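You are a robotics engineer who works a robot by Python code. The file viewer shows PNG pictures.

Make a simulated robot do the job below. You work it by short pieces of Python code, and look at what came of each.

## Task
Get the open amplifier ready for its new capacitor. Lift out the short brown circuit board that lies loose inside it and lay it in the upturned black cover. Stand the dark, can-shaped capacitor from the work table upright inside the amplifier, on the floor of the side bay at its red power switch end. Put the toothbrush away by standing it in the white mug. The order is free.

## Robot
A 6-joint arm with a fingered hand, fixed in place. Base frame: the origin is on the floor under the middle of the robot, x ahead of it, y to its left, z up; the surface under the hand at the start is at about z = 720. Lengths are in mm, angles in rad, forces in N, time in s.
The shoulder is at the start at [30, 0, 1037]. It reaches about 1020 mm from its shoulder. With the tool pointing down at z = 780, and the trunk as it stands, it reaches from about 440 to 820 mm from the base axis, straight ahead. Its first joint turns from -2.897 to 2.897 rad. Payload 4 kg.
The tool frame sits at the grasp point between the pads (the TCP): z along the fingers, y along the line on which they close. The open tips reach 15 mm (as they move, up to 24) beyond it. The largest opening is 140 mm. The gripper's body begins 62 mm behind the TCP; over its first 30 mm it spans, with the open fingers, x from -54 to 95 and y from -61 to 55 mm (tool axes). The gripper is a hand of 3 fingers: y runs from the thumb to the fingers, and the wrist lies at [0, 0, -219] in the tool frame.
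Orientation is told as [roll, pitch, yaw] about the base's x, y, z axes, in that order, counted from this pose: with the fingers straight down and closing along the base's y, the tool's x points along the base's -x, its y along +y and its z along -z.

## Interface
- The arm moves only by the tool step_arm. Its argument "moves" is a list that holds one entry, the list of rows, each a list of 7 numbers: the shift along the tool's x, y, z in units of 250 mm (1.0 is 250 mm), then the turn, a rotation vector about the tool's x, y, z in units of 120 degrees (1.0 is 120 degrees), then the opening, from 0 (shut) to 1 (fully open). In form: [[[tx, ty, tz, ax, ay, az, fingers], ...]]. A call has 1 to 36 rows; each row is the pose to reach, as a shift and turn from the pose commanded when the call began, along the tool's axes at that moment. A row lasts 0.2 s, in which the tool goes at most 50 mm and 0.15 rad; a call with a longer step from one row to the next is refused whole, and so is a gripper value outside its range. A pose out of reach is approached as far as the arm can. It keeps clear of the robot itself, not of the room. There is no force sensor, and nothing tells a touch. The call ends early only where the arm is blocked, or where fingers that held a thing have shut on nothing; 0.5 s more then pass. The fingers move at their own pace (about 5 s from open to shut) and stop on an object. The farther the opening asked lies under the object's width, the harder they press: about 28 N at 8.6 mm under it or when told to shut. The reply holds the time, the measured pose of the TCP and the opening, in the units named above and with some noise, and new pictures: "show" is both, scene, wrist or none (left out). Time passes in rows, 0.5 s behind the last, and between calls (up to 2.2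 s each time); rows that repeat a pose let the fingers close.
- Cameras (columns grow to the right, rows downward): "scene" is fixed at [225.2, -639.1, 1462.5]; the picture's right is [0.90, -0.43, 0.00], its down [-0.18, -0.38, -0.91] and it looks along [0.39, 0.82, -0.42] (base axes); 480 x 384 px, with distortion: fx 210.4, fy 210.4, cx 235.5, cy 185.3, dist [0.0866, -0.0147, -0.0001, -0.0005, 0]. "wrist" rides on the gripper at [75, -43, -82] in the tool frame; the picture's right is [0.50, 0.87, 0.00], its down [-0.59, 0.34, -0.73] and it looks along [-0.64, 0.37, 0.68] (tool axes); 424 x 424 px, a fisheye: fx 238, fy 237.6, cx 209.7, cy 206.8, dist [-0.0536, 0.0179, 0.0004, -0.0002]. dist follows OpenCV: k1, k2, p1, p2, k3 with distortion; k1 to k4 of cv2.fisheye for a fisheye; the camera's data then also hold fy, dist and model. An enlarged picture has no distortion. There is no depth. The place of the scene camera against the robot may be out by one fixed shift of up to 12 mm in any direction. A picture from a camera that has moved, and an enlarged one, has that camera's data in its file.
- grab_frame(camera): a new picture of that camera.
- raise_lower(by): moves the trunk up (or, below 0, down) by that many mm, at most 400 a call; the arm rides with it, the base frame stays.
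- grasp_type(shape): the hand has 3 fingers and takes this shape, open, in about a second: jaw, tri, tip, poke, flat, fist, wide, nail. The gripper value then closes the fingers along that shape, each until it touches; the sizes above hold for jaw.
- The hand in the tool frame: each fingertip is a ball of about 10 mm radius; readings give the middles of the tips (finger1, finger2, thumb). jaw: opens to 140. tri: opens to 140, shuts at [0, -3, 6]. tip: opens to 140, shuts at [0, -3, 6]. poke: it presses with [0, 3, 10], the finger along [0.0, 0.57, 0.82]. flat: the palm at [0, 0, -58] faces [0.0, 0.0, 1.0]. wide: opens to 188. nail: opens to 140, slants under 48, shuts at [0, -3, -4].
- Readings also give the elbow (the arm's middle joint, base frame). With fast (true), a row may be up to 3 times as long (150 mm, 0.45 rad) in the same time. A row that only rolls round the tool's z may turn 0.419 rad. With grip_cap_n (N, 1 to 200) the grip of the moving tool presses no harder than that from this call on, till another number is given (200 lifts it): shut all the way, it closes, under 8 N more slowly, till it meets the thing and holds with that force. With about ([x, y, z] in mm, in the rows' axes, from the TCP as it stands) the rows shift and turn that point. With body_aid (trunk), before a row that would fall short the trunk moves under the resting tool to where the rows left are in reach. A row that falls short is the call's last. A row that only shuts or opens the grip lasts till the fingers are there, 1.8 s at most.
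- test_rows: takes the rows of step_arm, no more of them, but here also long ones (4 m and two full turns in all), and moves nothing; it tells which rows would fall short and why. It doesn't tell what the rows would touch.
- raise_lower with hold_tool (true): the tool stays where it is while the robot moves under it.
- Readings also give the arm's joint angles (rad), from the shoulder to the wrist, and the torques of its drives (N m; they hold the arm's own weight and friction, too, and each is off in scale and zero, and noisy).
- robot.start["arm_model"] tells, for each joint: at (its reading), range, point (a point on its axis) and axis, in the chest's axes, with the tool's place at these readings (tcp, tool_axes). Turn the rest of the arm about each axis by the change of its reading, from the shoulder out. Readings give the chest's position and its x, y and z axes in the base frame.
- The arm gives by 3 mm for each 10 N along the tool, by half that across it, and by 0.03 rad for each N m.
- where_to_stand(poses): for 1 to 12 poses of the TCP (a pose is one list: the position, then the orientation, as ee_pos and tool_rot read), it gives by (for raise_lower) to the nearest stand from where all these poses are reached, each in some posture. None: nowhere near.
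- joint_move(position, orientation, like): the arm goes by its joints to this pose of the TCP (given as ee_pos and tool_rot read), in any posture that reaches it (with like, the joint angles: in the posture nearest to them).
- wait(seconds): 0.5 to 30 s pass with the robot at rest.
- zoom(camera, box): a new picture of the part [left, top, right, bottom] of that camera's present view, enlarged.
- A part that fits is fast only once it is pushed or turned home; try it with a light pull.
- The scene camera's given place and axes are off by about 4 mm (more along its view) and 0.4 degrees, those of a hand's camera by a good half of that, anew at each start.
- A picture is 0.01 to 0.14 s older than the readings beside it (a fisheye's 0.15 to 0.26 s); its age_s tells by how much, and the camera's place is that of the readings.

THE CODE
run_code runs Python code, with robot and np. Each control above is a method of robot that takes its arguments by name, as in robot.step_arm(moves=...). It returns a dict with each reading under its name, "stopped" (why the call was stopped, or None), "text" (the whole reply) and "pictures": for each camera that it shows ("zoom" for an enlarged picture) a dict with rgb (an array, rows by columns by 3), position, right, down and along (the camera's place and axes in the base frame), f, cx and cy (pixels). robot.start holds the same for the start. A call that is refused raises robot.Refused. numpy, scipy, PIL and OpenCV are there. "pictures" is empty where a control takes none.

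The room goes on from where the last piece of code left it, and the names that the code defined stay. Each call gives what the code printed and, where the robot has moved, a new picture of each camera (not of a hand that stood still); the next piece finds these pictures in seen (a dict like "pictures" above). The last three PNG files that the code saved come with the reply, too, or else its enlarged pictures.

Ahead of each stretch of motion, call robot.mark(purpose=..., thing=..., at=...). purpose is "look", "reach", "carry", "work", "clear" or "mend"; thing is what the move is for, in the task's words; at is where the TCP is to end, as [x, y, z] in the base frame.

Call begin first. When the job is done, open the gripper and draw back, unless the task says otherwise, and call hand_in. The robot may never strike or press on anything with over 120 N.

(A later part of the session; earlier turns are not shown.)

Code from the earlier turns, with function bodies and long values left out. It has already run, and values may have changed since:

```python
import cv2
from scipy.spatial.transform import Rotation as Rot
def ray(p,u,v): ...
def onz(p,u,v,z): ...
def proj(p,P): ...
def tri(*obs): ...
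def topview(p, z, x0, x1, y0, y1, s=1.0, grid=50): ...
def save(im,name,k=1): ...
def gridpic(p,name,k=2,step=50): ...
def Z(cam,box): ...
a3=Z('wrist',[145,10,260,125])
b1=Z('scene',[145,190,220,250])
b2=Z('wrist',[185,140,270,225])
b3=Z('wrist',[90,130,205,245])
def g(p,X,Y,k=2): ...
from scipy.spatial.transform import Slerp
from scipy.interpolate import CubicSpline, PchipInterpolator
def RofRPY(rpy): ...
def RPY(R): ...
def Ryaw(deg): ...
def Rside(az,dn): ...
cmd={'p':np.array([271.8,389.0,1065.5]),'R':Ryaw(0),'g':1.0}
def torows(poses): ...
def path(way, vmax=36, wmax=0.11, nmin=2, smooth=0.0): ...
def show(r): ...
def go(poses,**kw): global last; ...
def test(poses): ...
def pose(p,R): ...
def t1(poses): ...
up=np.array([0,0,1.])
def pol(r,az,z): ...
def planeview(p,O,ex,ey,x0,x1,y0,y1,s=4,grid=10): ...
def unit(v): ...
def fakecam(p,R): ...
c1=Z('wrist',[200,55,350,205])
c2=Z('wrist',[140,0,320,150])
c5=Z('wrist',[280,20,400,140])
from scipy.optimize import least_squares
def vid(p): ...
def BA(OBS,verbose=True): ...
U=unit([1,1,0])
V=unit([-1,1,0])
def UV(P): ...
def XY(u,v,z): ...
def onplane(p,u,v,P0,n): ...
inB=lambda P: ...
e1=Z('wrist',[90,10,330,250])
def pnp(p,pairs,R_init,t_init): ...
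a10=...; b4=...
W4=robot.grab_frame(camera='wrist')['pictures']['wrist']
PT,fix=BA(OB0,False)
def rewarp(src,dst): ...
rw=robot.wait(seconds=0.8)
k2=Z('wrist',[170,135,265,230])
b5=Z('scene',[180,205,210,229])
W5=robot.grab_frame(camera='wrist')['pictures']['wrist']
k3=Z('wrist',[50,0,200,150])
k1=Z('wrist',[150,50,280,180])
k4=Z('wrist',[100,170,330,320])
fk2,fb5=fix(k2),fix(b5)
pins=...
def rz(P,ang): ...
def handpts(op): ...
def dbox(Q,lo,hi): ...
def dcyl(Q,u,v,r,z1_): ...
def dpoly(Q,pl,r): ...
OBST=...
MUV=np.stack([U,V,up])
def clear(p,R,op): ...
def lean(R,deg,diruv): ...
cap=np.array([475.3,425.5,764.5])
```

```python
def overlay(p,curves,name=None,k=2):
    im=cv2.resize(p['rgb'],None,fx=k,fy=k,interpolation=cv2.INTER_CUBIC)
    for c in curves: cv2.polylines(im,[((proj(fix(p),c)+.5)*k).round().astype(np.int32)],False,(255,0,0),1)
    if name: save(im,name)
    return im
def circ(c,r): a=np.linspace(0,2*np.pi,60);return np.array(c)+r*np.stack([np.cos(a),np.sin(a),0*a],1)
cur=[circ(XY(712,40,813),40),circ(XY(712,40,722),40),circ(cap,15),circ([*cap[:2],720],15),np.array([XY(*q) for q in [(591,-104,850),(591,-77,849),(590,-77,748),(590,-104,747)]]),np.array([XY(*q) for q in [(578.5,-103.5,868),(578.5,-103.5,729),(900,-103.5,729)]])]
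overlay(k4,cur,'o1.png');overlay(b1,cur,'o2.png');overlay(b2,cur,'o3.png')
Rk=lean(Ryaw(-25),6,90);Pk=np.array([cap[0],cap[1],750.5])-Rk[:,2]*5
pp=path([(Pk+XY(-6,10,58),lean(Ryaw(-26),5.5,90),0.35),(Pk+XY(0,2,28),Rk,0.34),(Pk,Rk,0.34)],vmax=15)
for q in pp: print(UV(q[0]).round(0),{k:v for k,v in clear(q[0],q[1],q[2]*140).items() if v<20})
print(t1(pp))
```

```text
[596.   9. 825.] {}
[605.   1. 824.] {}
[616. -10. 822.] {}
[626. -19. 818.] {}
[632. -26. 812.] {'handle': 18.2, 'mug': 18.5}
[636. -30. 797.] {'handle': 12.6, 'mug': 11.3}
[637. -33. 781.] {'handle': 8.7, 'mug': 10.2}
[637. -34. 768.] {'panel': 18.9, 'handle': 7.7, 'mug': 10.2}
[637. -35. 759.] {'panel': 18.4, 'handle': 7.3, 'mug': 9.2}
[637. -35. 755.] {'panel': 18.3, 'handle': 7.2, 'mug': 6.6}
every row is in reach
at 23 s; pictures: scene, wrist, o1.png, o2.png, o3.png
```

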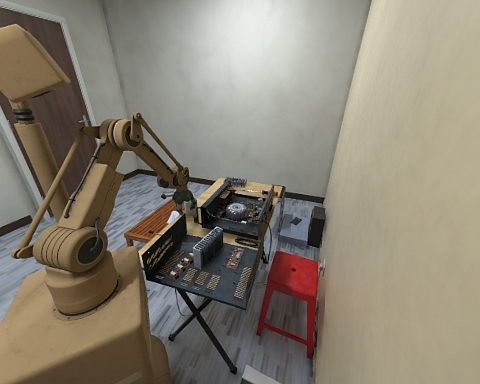

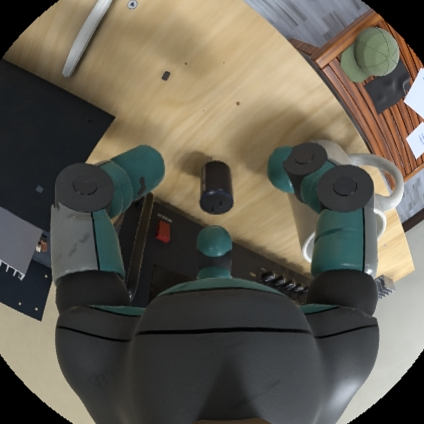

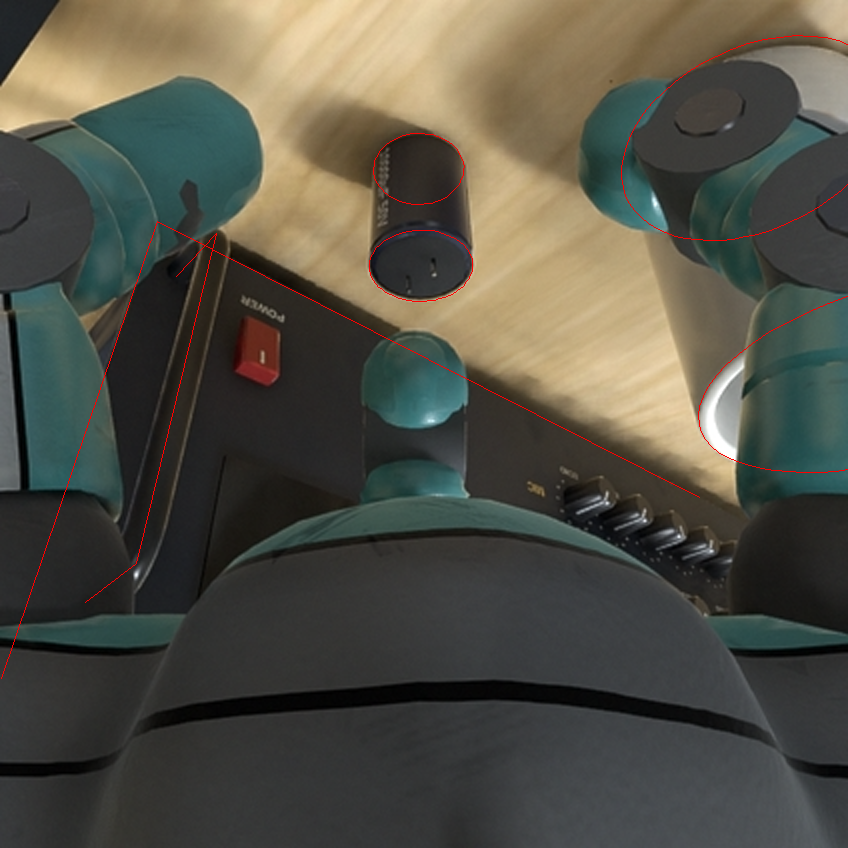

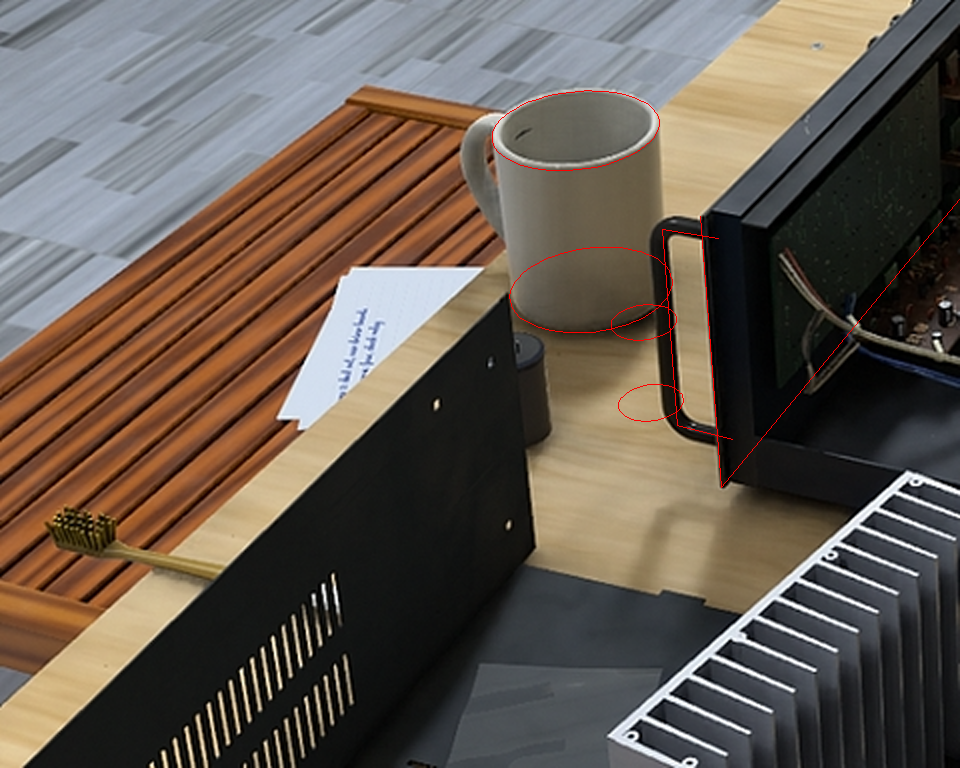

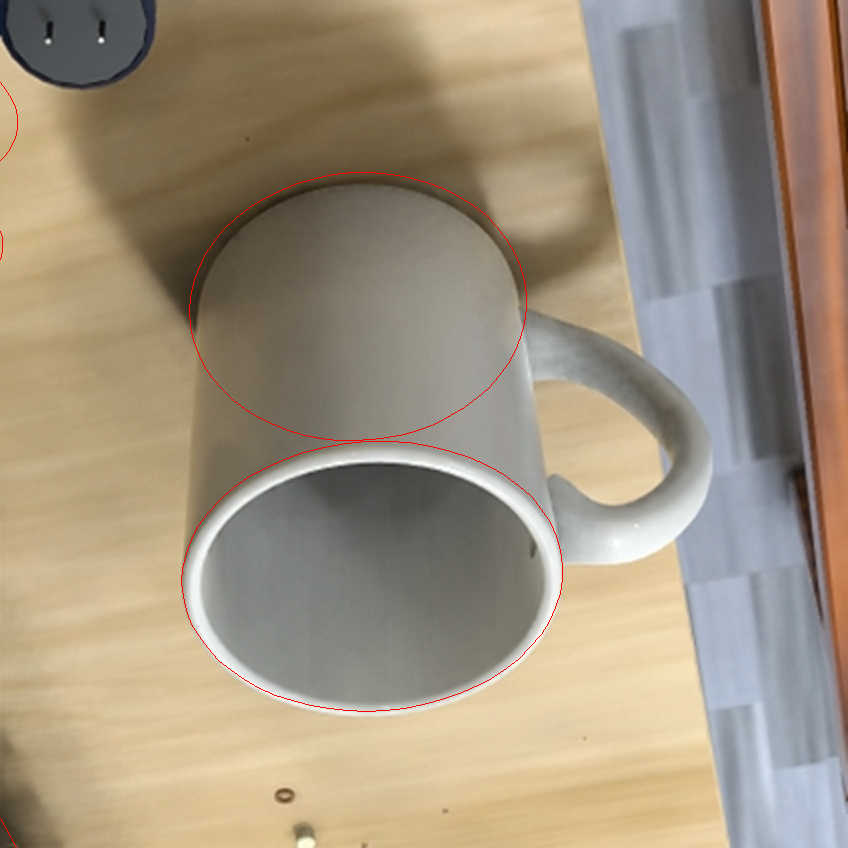

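```python
robot.mark(purpose='reach',thing='dark can-shaped capacitor',at=[float(x) for x in Pk.round(0)])
r8=go(pp)
k5=Z('wrist',[120,90,310,280])
b6=Z('scene',[170,195,220,235])
overlay(k5,cur[2:4],'o1.png');overlay(b6,cur[:4],'o2.png')
```

```text
t 25.8 stopped None pos [474.3, 426.0, 756.0] rot [-0.034, -0.1, -0.434] grip 46.5
 cmd [474.9 425.9 755.5] [-0.036 -0.098 -0.435] tips [[29.7, 17.5, 6.3], [-28.9, 17.1, 6.9], [-0.1, -33.7, 6.0]]
 q [-0.801, 0.99, 0.0, 2.464, -0.106, 1.567, -0.335] tau [-0.46, -24.9, 0.93, -7.8, -0.14, 0.18, -0.03] chest [-0.0, 0.3, 1036.7]
at 26 s; pictures: scene, wrist, o1.png, o2.png
```

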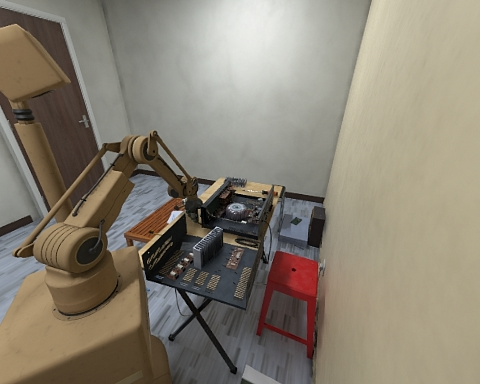

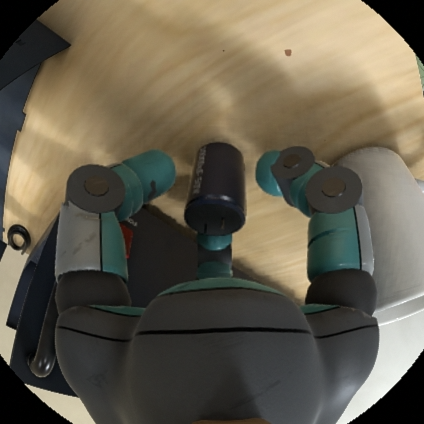

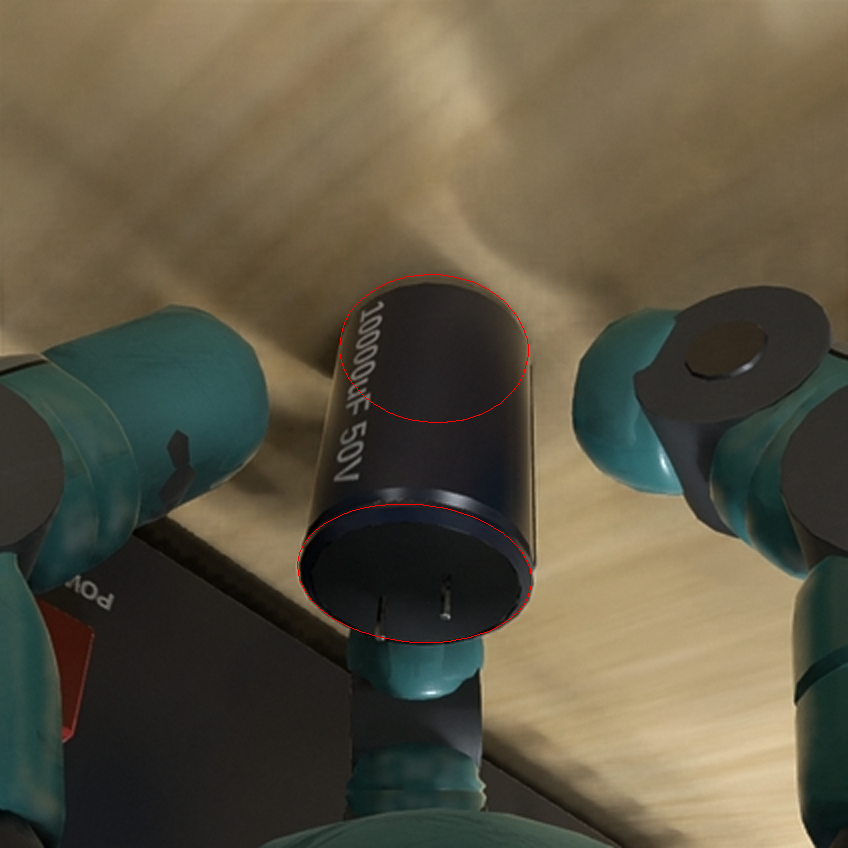

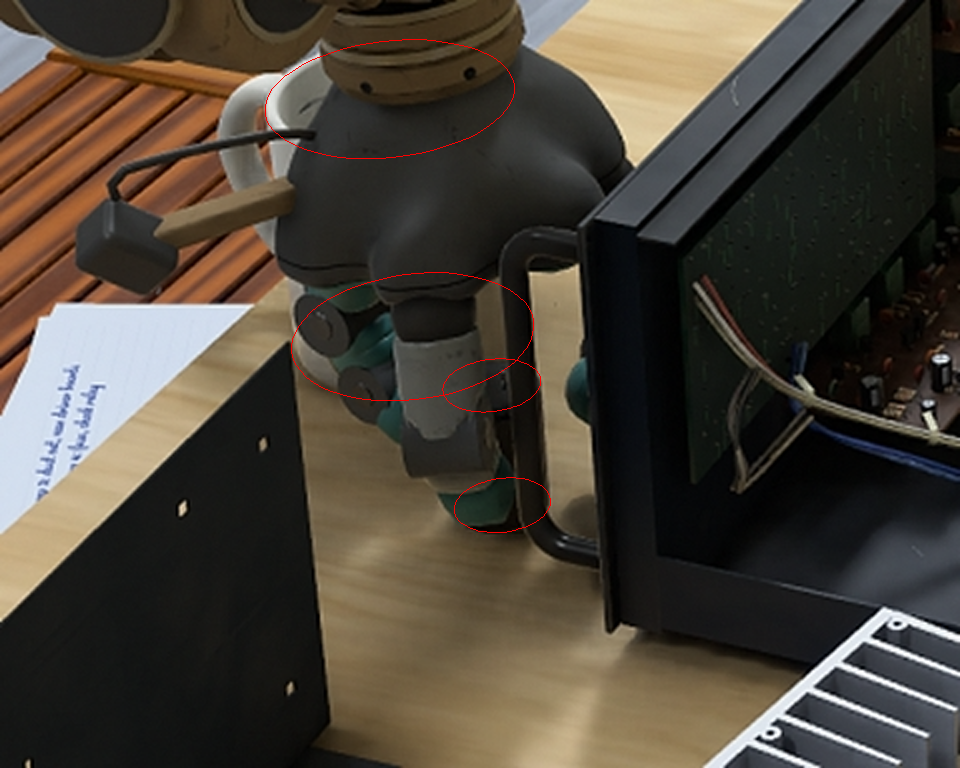

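```python
r9=go([(Pk,Rk,0.12)],grip_cap_n=12)
k6=Z('wrist',[120,90,310,280])
overlay(k6,cur[2:4],'o1.png')
# cable bundle in the bay, from the scene view and the earlier wrist view
fa10=fix(a10);fe1=fix(e1);fc1=fix(c1)
def curve3d(pa,ptsa,pb,ptsb):
    t=np.arange(len(ptsb));S=CubicSpline(t,np.array(ptsb,float))(np.linspace(0,t[-1],300));out=[]
    for q in ptsa:
        c=[tri(g(pa,*q),g(pb,*s)) for s in S];P,e=min(c,key=lambda x:x[1][0]);out.append(UV(P));print(UV(P).round(1),e)
    return out
cable=curve3d(fa10,[(220,342),(265,355),(320,367),(380,379),(450,392),(520,408),(580,426)],fc1,[(0,45),(120,22),(275,75),(370,135),(420,220),(440,310),(465,430),(495,520),(520,565)])
print('plug',[UV(onz(*g(fa10,*q),772)).round(1) for q in [(584,410),(647,428),(597,391),(660,404)]])
save(planeview(fa10,[0,0,731],U,V,570,800,-440,-110,s=2.5,grid=20),'pv.png')
```

```text
t 27.2 stopped None pos [474.5, 426.0, 755.9] rot [-0.034, -0.1, -0.434] grip 22.4
 cmd [474.9 425.9 755.5] [-0.036 -0.098 -0.435] tips [[20.9, 11.9, 7.3], [-19.2, 10.9, 7.5], [0.0, -22.0, 5.5]]
 q [-0.801, 0.991, 0.0, 2.464, -0.106, 1.567, -0.335] tau [-1.11, -26.17, 1.08, -7.93, -0.25, 0.08, -0.01] chest [0.1, 0.3, 1036.6]
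[ 637.5 -164.   779.6] [0.0, 0.0]
[ 651.5 -177.4  767.6] [0.1, 0.1]
[ 667.7 -195.1  755.6] [0.1, 0.1]
[ 680.  -216.7  746.7] [0.1, 0.1]
[ 685.8 -245.9  743.2] [0.1, 0.1]
[ 687.1 -276.5  741.8] [0.1, 0.1]
[ 689.6 -302.   737.2] [0.1, 0.1]
plug [array([ 653., -315.,  772.]), array([ 649.8, -342.1,  772. ]), array([ 667.3, -315.8,  772. ]), array([ 667.3, -342.2,  772. ])]
at 27 s; pictures: scene, wrist, o1.png, pv.png
```

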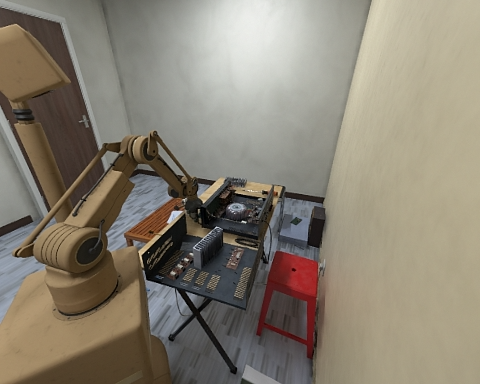

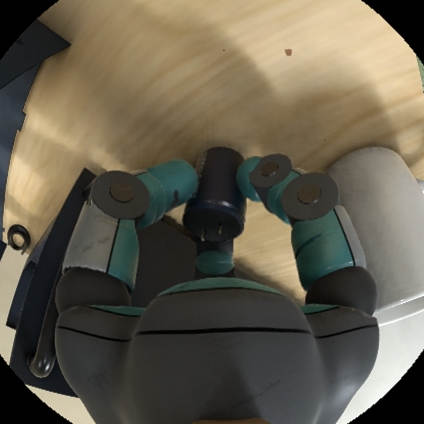

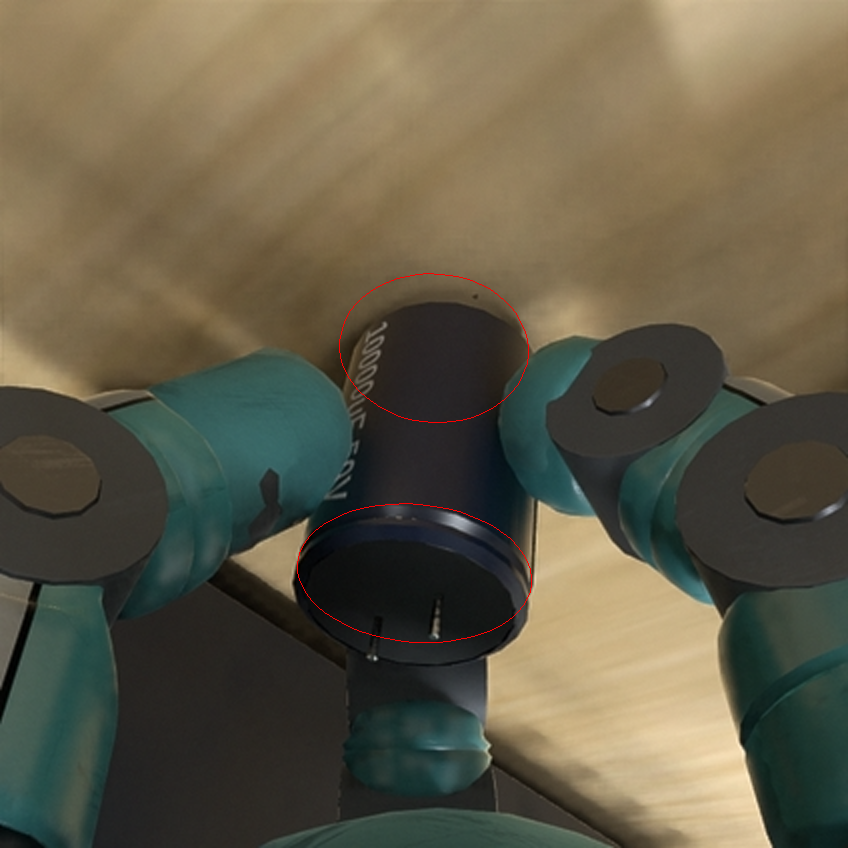

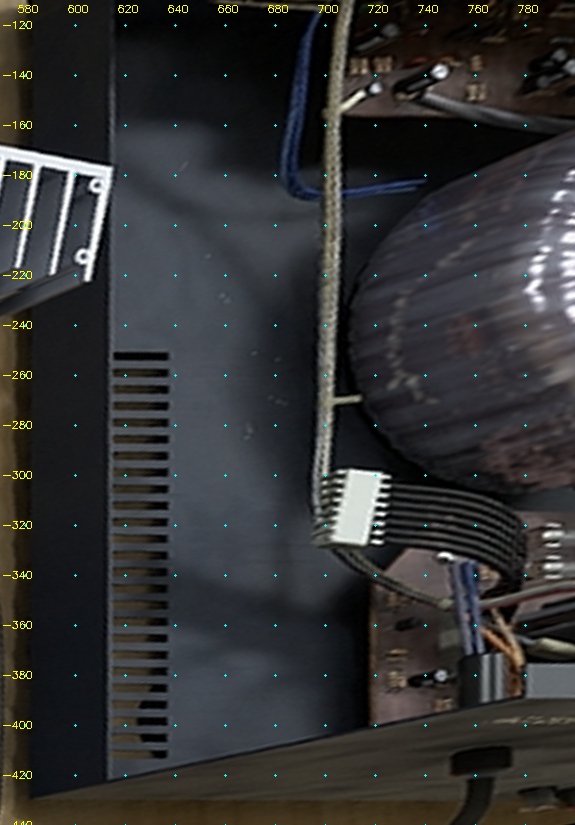

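```python
OBST['cable']=lambda Q:dpoly(Q,[(600,-135,835),(622,-152,797)]+[tuple(c) for c in cable],3.5)
OBST['plug']=lambda Q:dbox(Q,[648,-360,760],[725,-314,782])
def fitcap(p,top,bot,sides,pins):
    # returns base centre and axis in the tool frame
    pf=fix(p);c=fakecam(cmd['p'],cmd['R']);pf=dict(pf);pf['position']=pf['position']-p['position']+c['position']
    def geo(x):
        ax=cmd['R']@unit([x[3],x[4],-1]);b=cmd['p']+cmd['R']@x[:3];return b,ax
    def res(x):
        b,ax=geo(x);out=[]
        for qs,h,r in ((top,44.3,15),(bot,0.8,15)):
            for q in qs: out.append(np.linalg.norm(onplane(*g(pf,*q),b+ax*h,ax)-b-ax*h)-r)
        for q in sides:
            o,d=ray(*g(pf,*q));out.append(abs((o-b)@unit(np.cross(d,ax)))-15)
        m=np.mean([onplane(*g(pf,*q),b+ax*51.3,ax) for q in pins],0);out+=list(m-b-ax*51.3)
        return out
    s=least_squares(res,[0,0,35,0,0]);b,ax=geo(s.x)
    print('base',b.round(1),'axis',ax.round(3),'tilt',np.degrees(np.arccos(ax[2])).round(1),'tool',s.x.round(3),'res',np.abs(s.fun).max().round(2))
    return s.x[:3],unit([s.x[3],s.x[4],-1])
ca=fitcap(k5,[(298,570),(532,590),(420,644),(330,618),(500,626)],[(430,282),(375,295),(490,298)],[(320,460),(335,380),(528,400),(531,500)],[(381,637),(445,617)])
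cb=fitcap(k6,[(293,585),(527,615),(430,665),(330,635),(495,648)],[(440,302),(385,314),(495,316)],[(350,365),(312,515),(532,530),(527,350)],[(372,658),(434,636)])
best=[]
for u_ in range(630,656,4):
    for v_ in range(-272,-232,4):
        for yw in (0,-10,-20):
            R=Rot.from_euler('z',yw,degrees=True).as_matrix()@Rk
            c=clear(XY(u_,v_,767),R,50);best.append((min(c.values()),u_,v_,yw,{k:v for k,v in c.items() if v<25}))
best.sort(key=lambda x:-x[0]);print(*best[:8],sep='\n')
```

```text
base [475.6 426.8 719.8] axis [-0.007  0.003  1.   ] tilt 0.4 tool [ 3.274  2.37  35.45  -0.091 -0.036] res 0.24
base [477.7 428.  721.9] axis [-0.021 -0.03   0.999] tilt 2.1 tool [ 1.663  4.303 33.456 -0.093 -0.072] res 1.01
(7.5, 642, -260, 0, {'lip': 7.5, 'trafo': 8.2, 'cable': 10.5, 'plug': 9.9})
(7.1, 642, -256, -10, {'panel': 18.7, 'lip': 7.4, 'trafo': 17.0, 'cable': 7.1, 'plug': 8.5})
(6.1, 638, -260, 0, {'lip': 6.1, 'trafo': 11.4, 'cable': 13.0, 'plug': 9.9})
(6.1, 638, -256, 0, {'lip': 6.1, 'trafo': 9.2, 'cable': 10.7, 'plug': 13.2})
(6.1, 638, -252, 0, {'lip': 6.1, 'trafo': 7.1, 'cable': 7.8, 'plug': 16.4})
(5.9, 638, -264, 0, {'lip': 6.1, 'trafo': 13.8, 'cable': 15.3, 'plug': 5.9})
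(5.9, 642, -264, 0, {'lip': 7.5, 'trafo': 10.7, 'cable': 12.8, 'plug': 5.9})
(5.9, 642, -256, 0, {'lip': 7.5, 'trafo': 5.9, 'cable': 8.2, 'plug': 13.2})
at 27 s; pictures: none, as the robot has not moved
```

```python
def upright(R,ax_t):
    a=R@ax_t;w=np.cross(a,up);return Rot.from_rotvec(unit(w)*np.arcsin(np.linalg.norm(w))).as_matrix()@R
spot=XY(642,-259,731)
Rs=upright(Rk,cb[1]);Ps=spot-Rs@cb[0]
robot.mark(purpose='carry',thing='dark can-shaped capacitor',at=[float(x) for x in Ps.round(0)])
pp=path([(Pk+XY(0,3,45),Rk,0.12),(Pk+XY(0,2,115),Rk,0.12),(XY(638,-85,925),Rs,0.12),(XY(640,-175,925),Rs,0.12),(XY(641,-245,870),Rs,0.12),(Ps+[0,0,18],Rs,0.12)],vmax=28)
for q in pp: print(UV(q[0]).round(0),{k:v for k,v in clear(q[0],q[1],26).items() if v<20})
s=t1(pp);print(len(pp),s)
if s.startswith('every') and min(min(clear(q[0],q[1],26).values()) for q in pp)>5:
    r10=go(pp)
    k7=Z('wrist',[120,90,310,280]);gridpic(k7,'k7.png')
    a11=Z('scene',[200,195,268,245]); gridpic(a11,'a11.png')
```

```text
[637. -34. 761.] {'handle': 7.5, 'mug': 10.8}
[637. -33. 777.] {'handle': 8.2, 'mug': 11.6}
[637. -32. 800.] {'handle': 11.8, 'mug': 12.4}
[637. -32. 829.] {'handle': 11.8}
[637. -32. 858.] {'handle': 19.6}
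[637. -36. 884.] {}
[637. -56. 910.] {}
[638. -81. 925.] {}
[ 638. -107.  925.] {}
[ 639. -137.  925.] {}
[ 640. -167.  925.] {}
[ 640. -193.  921.] {}
[ 641. -220.  904.] {}
[ 641. -240.  880.] {}
[ 641. -249.  857.] {}
[ 640. -254.  832.] {}
[ 640. -257.  807.] {}
[ 640. -258.  789.] {'trafo': 18.0}
[ 640. -258.  783.] {'trafo': 13.7}
19 every row is in reach
t 31.5 stopped None pos [636.8, 269.1, 784.4] rot [-0.07, -0.092, -0.429] grip 22.4
 cmd [635.  269.7 782.7] [-0.072 -0.092 -0.431] tips [[19.4, 11.9, 6.6], [-18.3, 10.9, 6.7], [0.0, -22.0, 5.5]]
 q [-0.457, 1.026, 0.0, 2.297, -0.115, 1.567, -0.682] tau [-0.7, -28.0, 0.8, -9.04, -0.25, 0.18, 0.0] chest [0.1, 0.2, 1036.7]
at 31 s; pictures: scene, wrist, k7.png, a11.png
```

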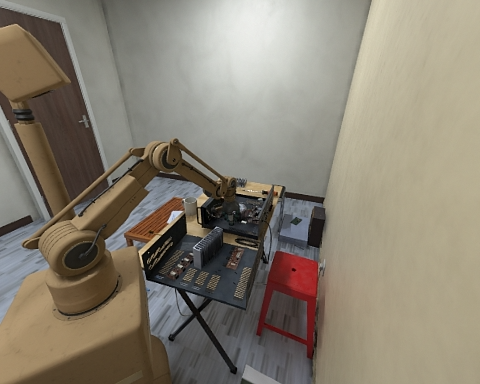

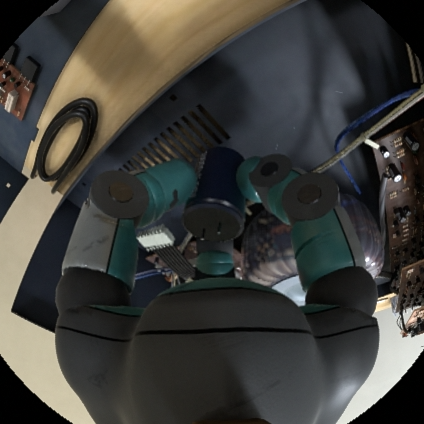

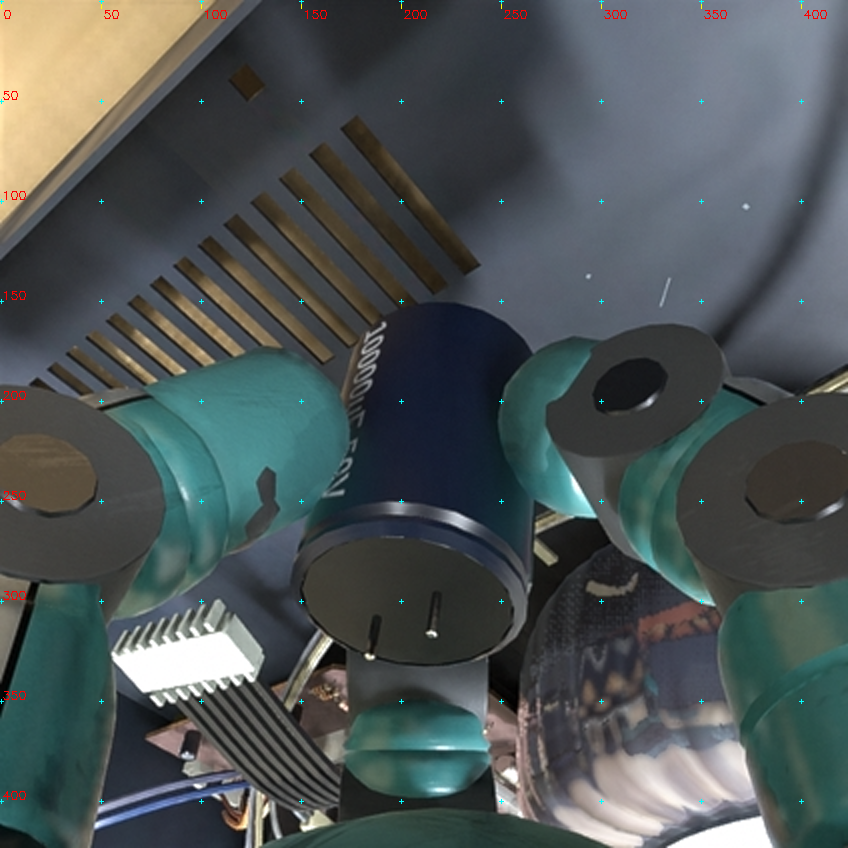

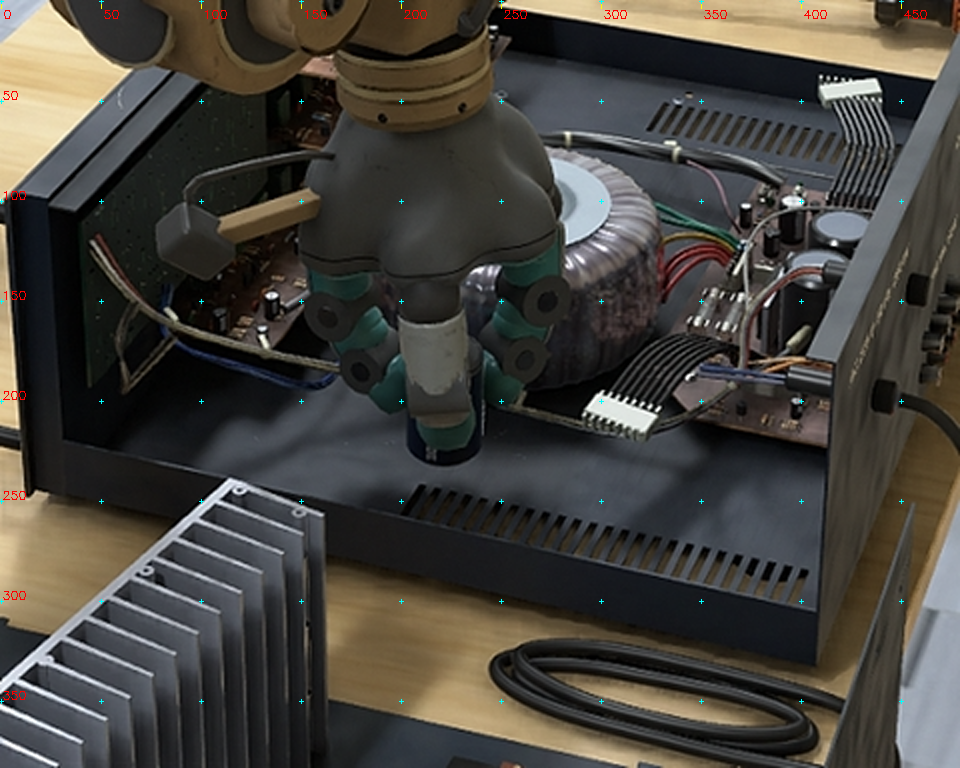

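```python
r11=go([(Ps+[0,0,h],Rs,0.12) for h in (14,8,3,0,-1.3)])
k8=Z('wrist',[120,90,310,280]);a12=Z('scene',[212,205,252,237])
cc=[circ(spot,15),circ(spot+[0,0,44.5],15)]
overlay(k8,cc,'o1.png');overlay(a12,cc,'o2.png')
```

```text
t 33.0 stopped None pos [635.8, 270.2, 764.6] rot [-0.07, -0.092, -0.429] grip 22.7
 cmd [635.  269.7 763.4] [-0.072 -0.092 -0.431] tips [[20.2, 11.9, 6.2], [-18.3, 10.9, 6.7], [0.0, -22.0, 5.5]]
 q [-0.457, 1.063, 0.0, 2.328, -0.115, 1.567, -0.681] tau [-0.56, -26.32, 1.11, -7.62, -0.16, 0.2, 0.04] chest [-0.1, 0.2, 1036.7]
at 33 s; pictures: scene, wrist, o1.png, o2.png
```

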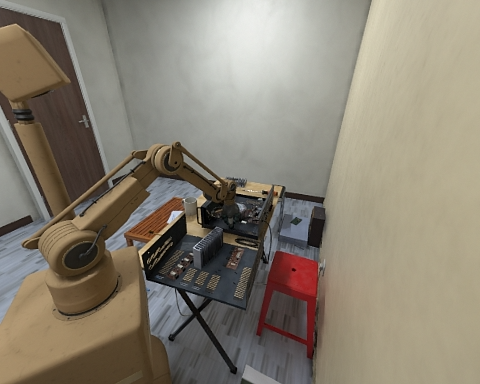

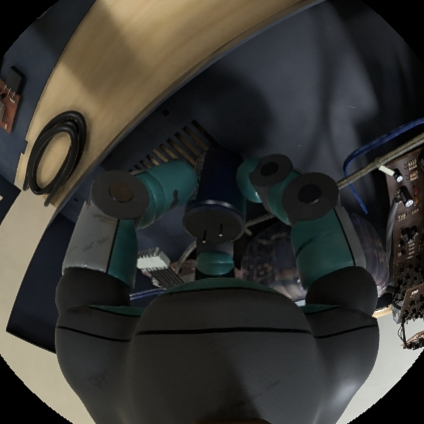

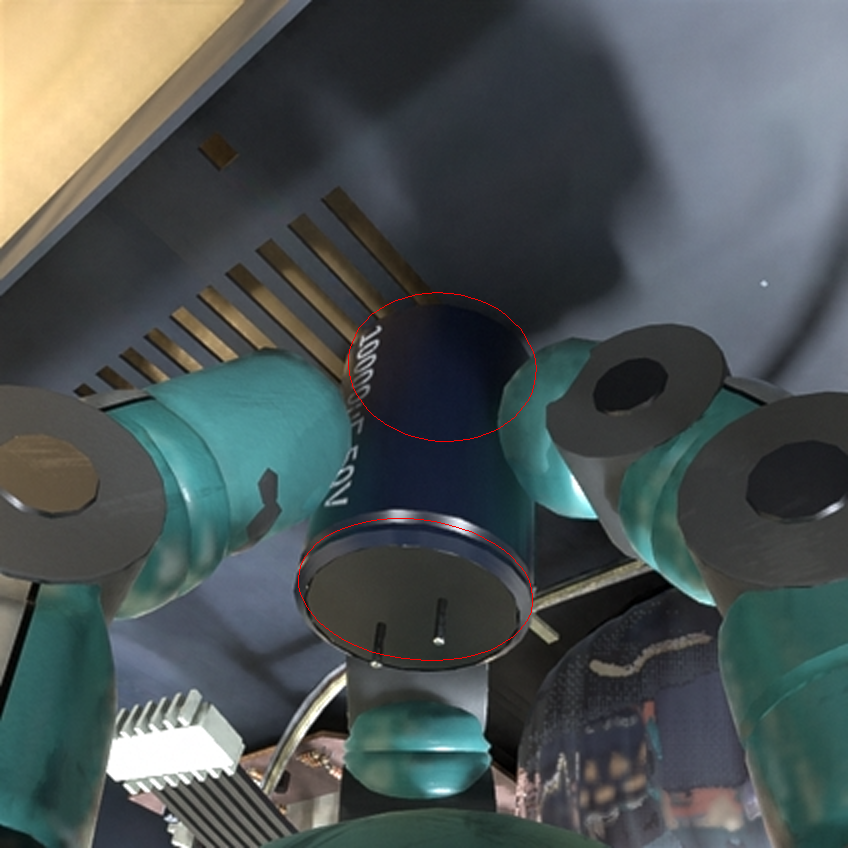

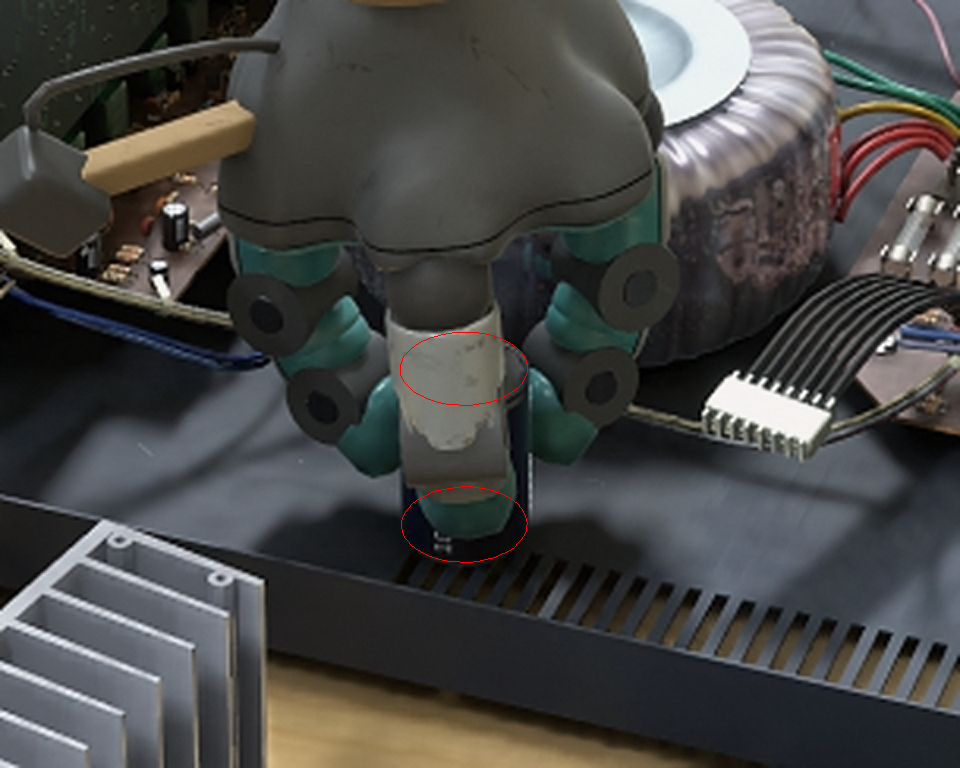

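```python
Pup=XY(630,-248,895)
robot.mark(purpose='clear',thing='dark can-shaped capacitor',at=[float(x) for x in Pup.round(0)])
pp=[(Ps+[0,0,h],Rs,gg) for h,gg in [(-1.0,0.19),(-0.6,0.23),(-0.3,0.27),(0,0.31),(0,0.34)]]
keep=dict(cmd);cmd.update(p=pp[-1][0],g=0.34)
pp+=path([(Ps+[0,0,50],Rs,0.35),(Pup,Ryaw(-28),0.45)],vmax=22);cmd.update(keep)
print(len(pp),t1(pp),min(min(clear(q[0],q[1],q[2]*140).values()) for q in pp))
r12=go(pp)
a13=Z('scene',[200,195,268,245]); overlay(a13,cc,'o1.png')
b7=Z('scene',[143,218,173,242]); gridpic(b7,'b7.png')
gridpic(a3,'a3.png')
```

```text
13 every row is in reach 6.5
t 37.0 stopped None pos [620.0, 269.6, 896.8] rot [-0.003, -0.003, -0.486] grip 62.6
 cmd [620.8 270.1 895. ] [ 0.     0.    -0.489] tips [[36.3, 21.4, 6.1], [-36.5, 21.1, 6.9], [-1.1, -41.8, 5.1]]
 q [-0.431, 0.803, 0.0, 2.115, -0.003, 1.573, -0.653] tau [-1.15, -24.7, 1.53, -9.41, -0.08, 0.15, 0.05] chest [-0.0, 0.1, 1036.6]
at 37 s; pictures: scene, wrist, o1.png, b7.png, a3.png
```

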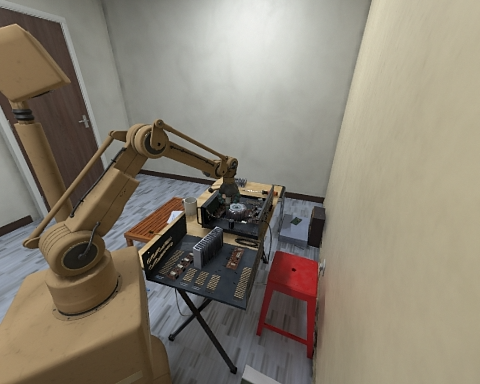

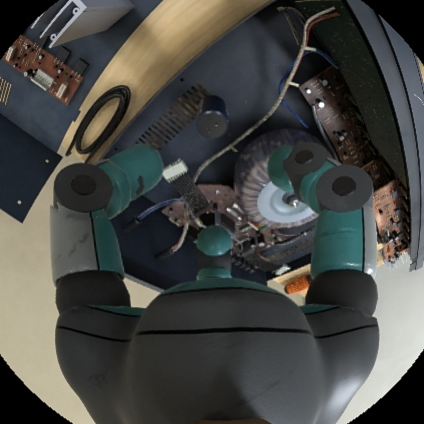

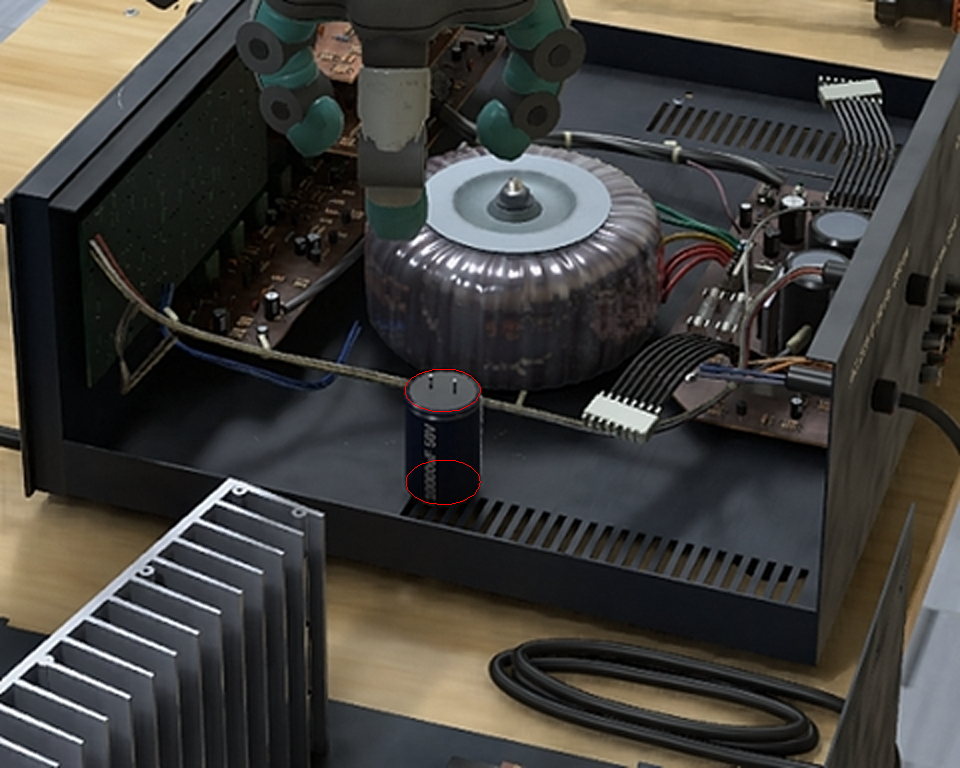

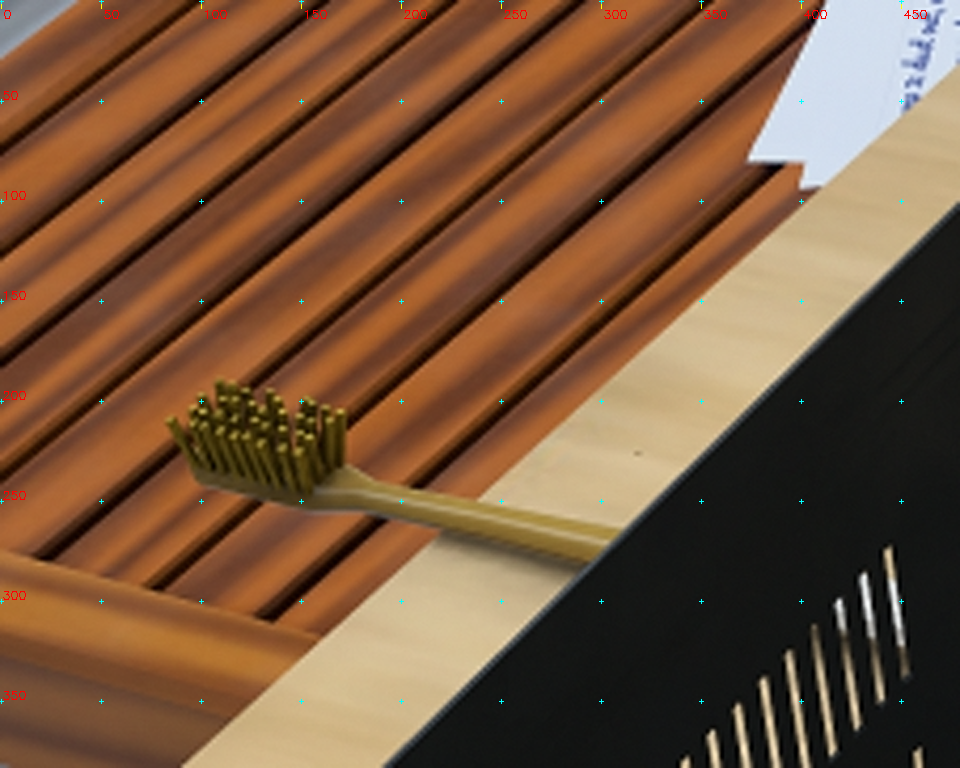

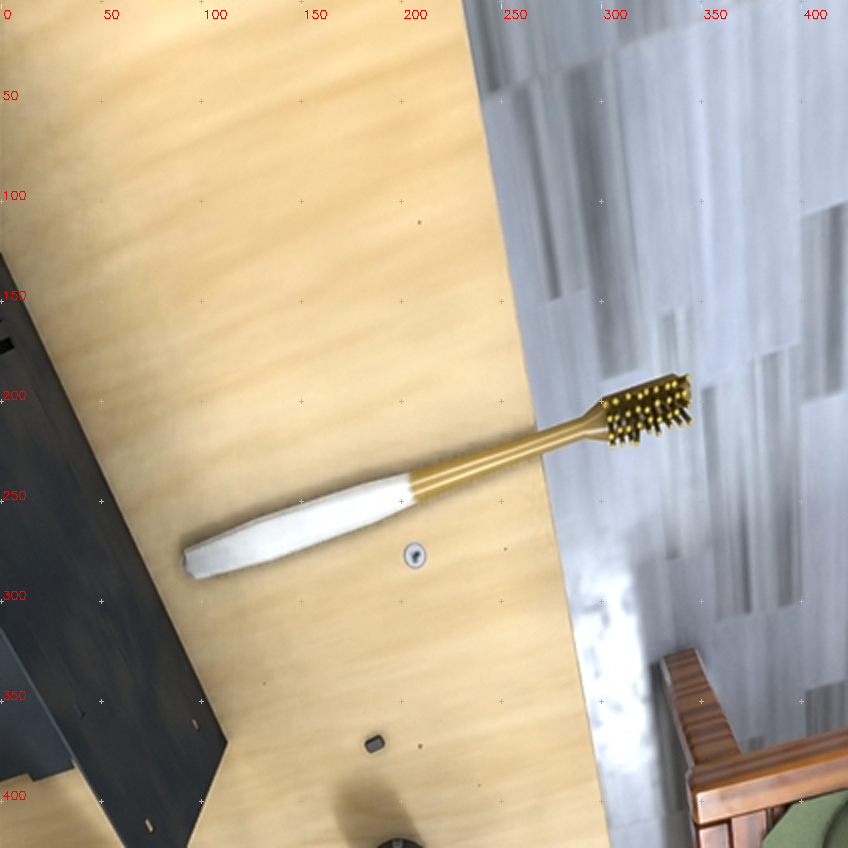

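```python
fb7,fa3=fix(b7),fix(a3)
neck=curve3d(fb7,[(330,490),(385,501),(460,516),(540,533),(600,545)],fa3,[(412,487),(475,465),(540,442),(588,426),(620,416)])
save(planeview(fa3,[0,0,725],V,-U,-45,165,-490,-430,s=5,grid=10),'pv.png')
Rt=Ryaw(-45);Pt=XY(461,90,728)
way=[(XY(560,-110,915),Ryaw(-36),0.6),(XY(490,30,895),Ryaw(-43),0.3),(XY(468,85,825),Rt,0.22),(XY(466,90,775),Rt,0.2)]
pp=path(way,vmax=27);print(len(pp),t1(pp),min(min(clear(q[0],q[1],140).values()) for q in pp))
mug=XY(713.5,40,813)
for az in (15,30,45):
    R1=Rside(az,20);sl=Slerp([0,1],Rot.from_matrix([Rt,R1]))
    w2=[(Pt,Rt,0),(Pt+[0,0,50],Rt,0),(XY(520,90,860),sl(.3).as_matrix(),0),(XY(620,70,950),sl(.7).as_matrix(),0),(mug+R1[:,0]*135,R1,0),(mug+R1[:,0]*40,R1,0),(mug+R1[:,0]*60-R1[:,2]*70,R1,0)]
    print(az,t1(way+w2))
```

```text
[460. 130. 719.] [0.0, 0.0]
[459.7 118.  720.1] [0.0, 0.0]
[459.5 102.3 721.1] [0.0, 0.0]
[459.8  86.  721.6] [0.0, 0.0]
[459.8  73.8 722.3] [0.0, 0.0]
19 every row is in reach 20.3
15 every row is in reach
30 every row is in reach
45 every row is in reach
at 37 s; pictures: scene, wrist, pv.png
```

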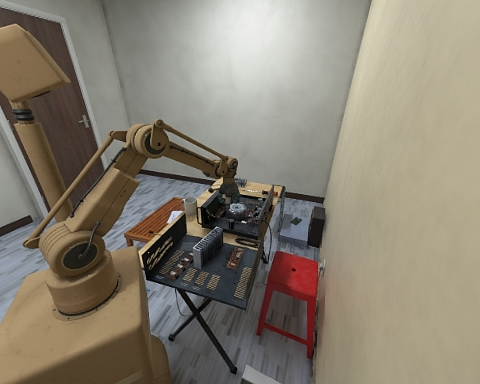

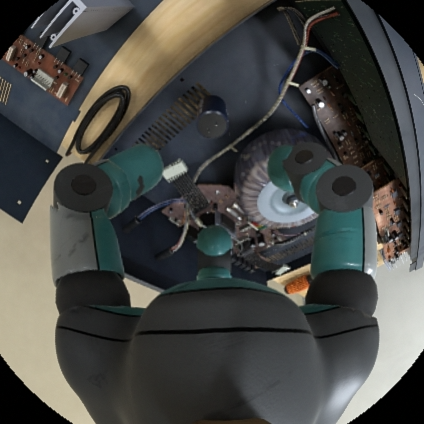

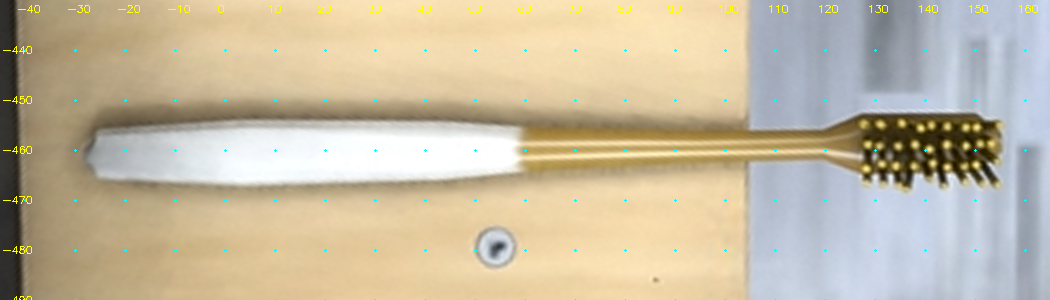

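```python
Pt=XY(463.5,95,728)
robot.mark(purpose='reach',thing='toothbrush',at=[float(x) for x in Pt.round(0)])
rg=robot.grasp_type(shape='nail');cmd['g']=1.0;show(rg)
way=[(XY(560,-110,915),Ryaw(-36),0.6),(XY(490,30,895),Ryaw(-43),0.35),(XY(467,88,825),Rt,0.2),(XY(463.5,95,765),Rt,0.19)]
pp=path(way,vmax=25);s=t1(pp);print(len(pp),s)
if s.startswith('every'):
    r13=go(pp)
    n1=Z('wrist',[90,30,340,280]);gridpic(n1,'n1.png')
    b8=Z('scene',[140,208,180,240]); gridpic(b8,'b8.png')
    n2=Z('wrist',[150,140,280,270]);gridpic(n2,'n2.png')
```

```text
t 37.9 stopped None pos [620.5, 269.9, 897.0] rot [-0.003, -0.003, -0.486] grip 138.8
 cmd [620.8 270.1 895. ] [ 0.     0.    -0.489] tips [[68.2, 39.4, 5.6], [-68.0, 38.8, 6.0], [-0.5, -78.5, 5.6]]
 q [-0.431, 0.803, 0.0, 2.114, -0.003, 1.573, -0.653] tau [-0.58, -25.17, 1.06, -10.34, -0.08, 0.2, 0.09] chest [0.1, 0.2, 1036.6]
20 every row is in reach
t 42.3 stopped None pos [260.5, 394.6, 764.5] rot [0.002, 0.002, -0.786] grip 27.1
 cmd [260.6 394.9 765. ] [ 0.     0.    -0.785] tips [[20.3, 11.0, -5.5], [-19.8, 10.8, -6.2], [0.5, -23.4, -5.0]]
 q [-1.04, 0.75, 0.0, 2.813, 0.0, 1.569, 0.255] tau [-0.57, -19.56, 0.91, -4.69, 0.04, 0.23, -0.01] chest [-0.0, 0.2, 1036.7]
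at 42 s; pictures: scene, wrist, n1.png, b8.png, n2.png
```

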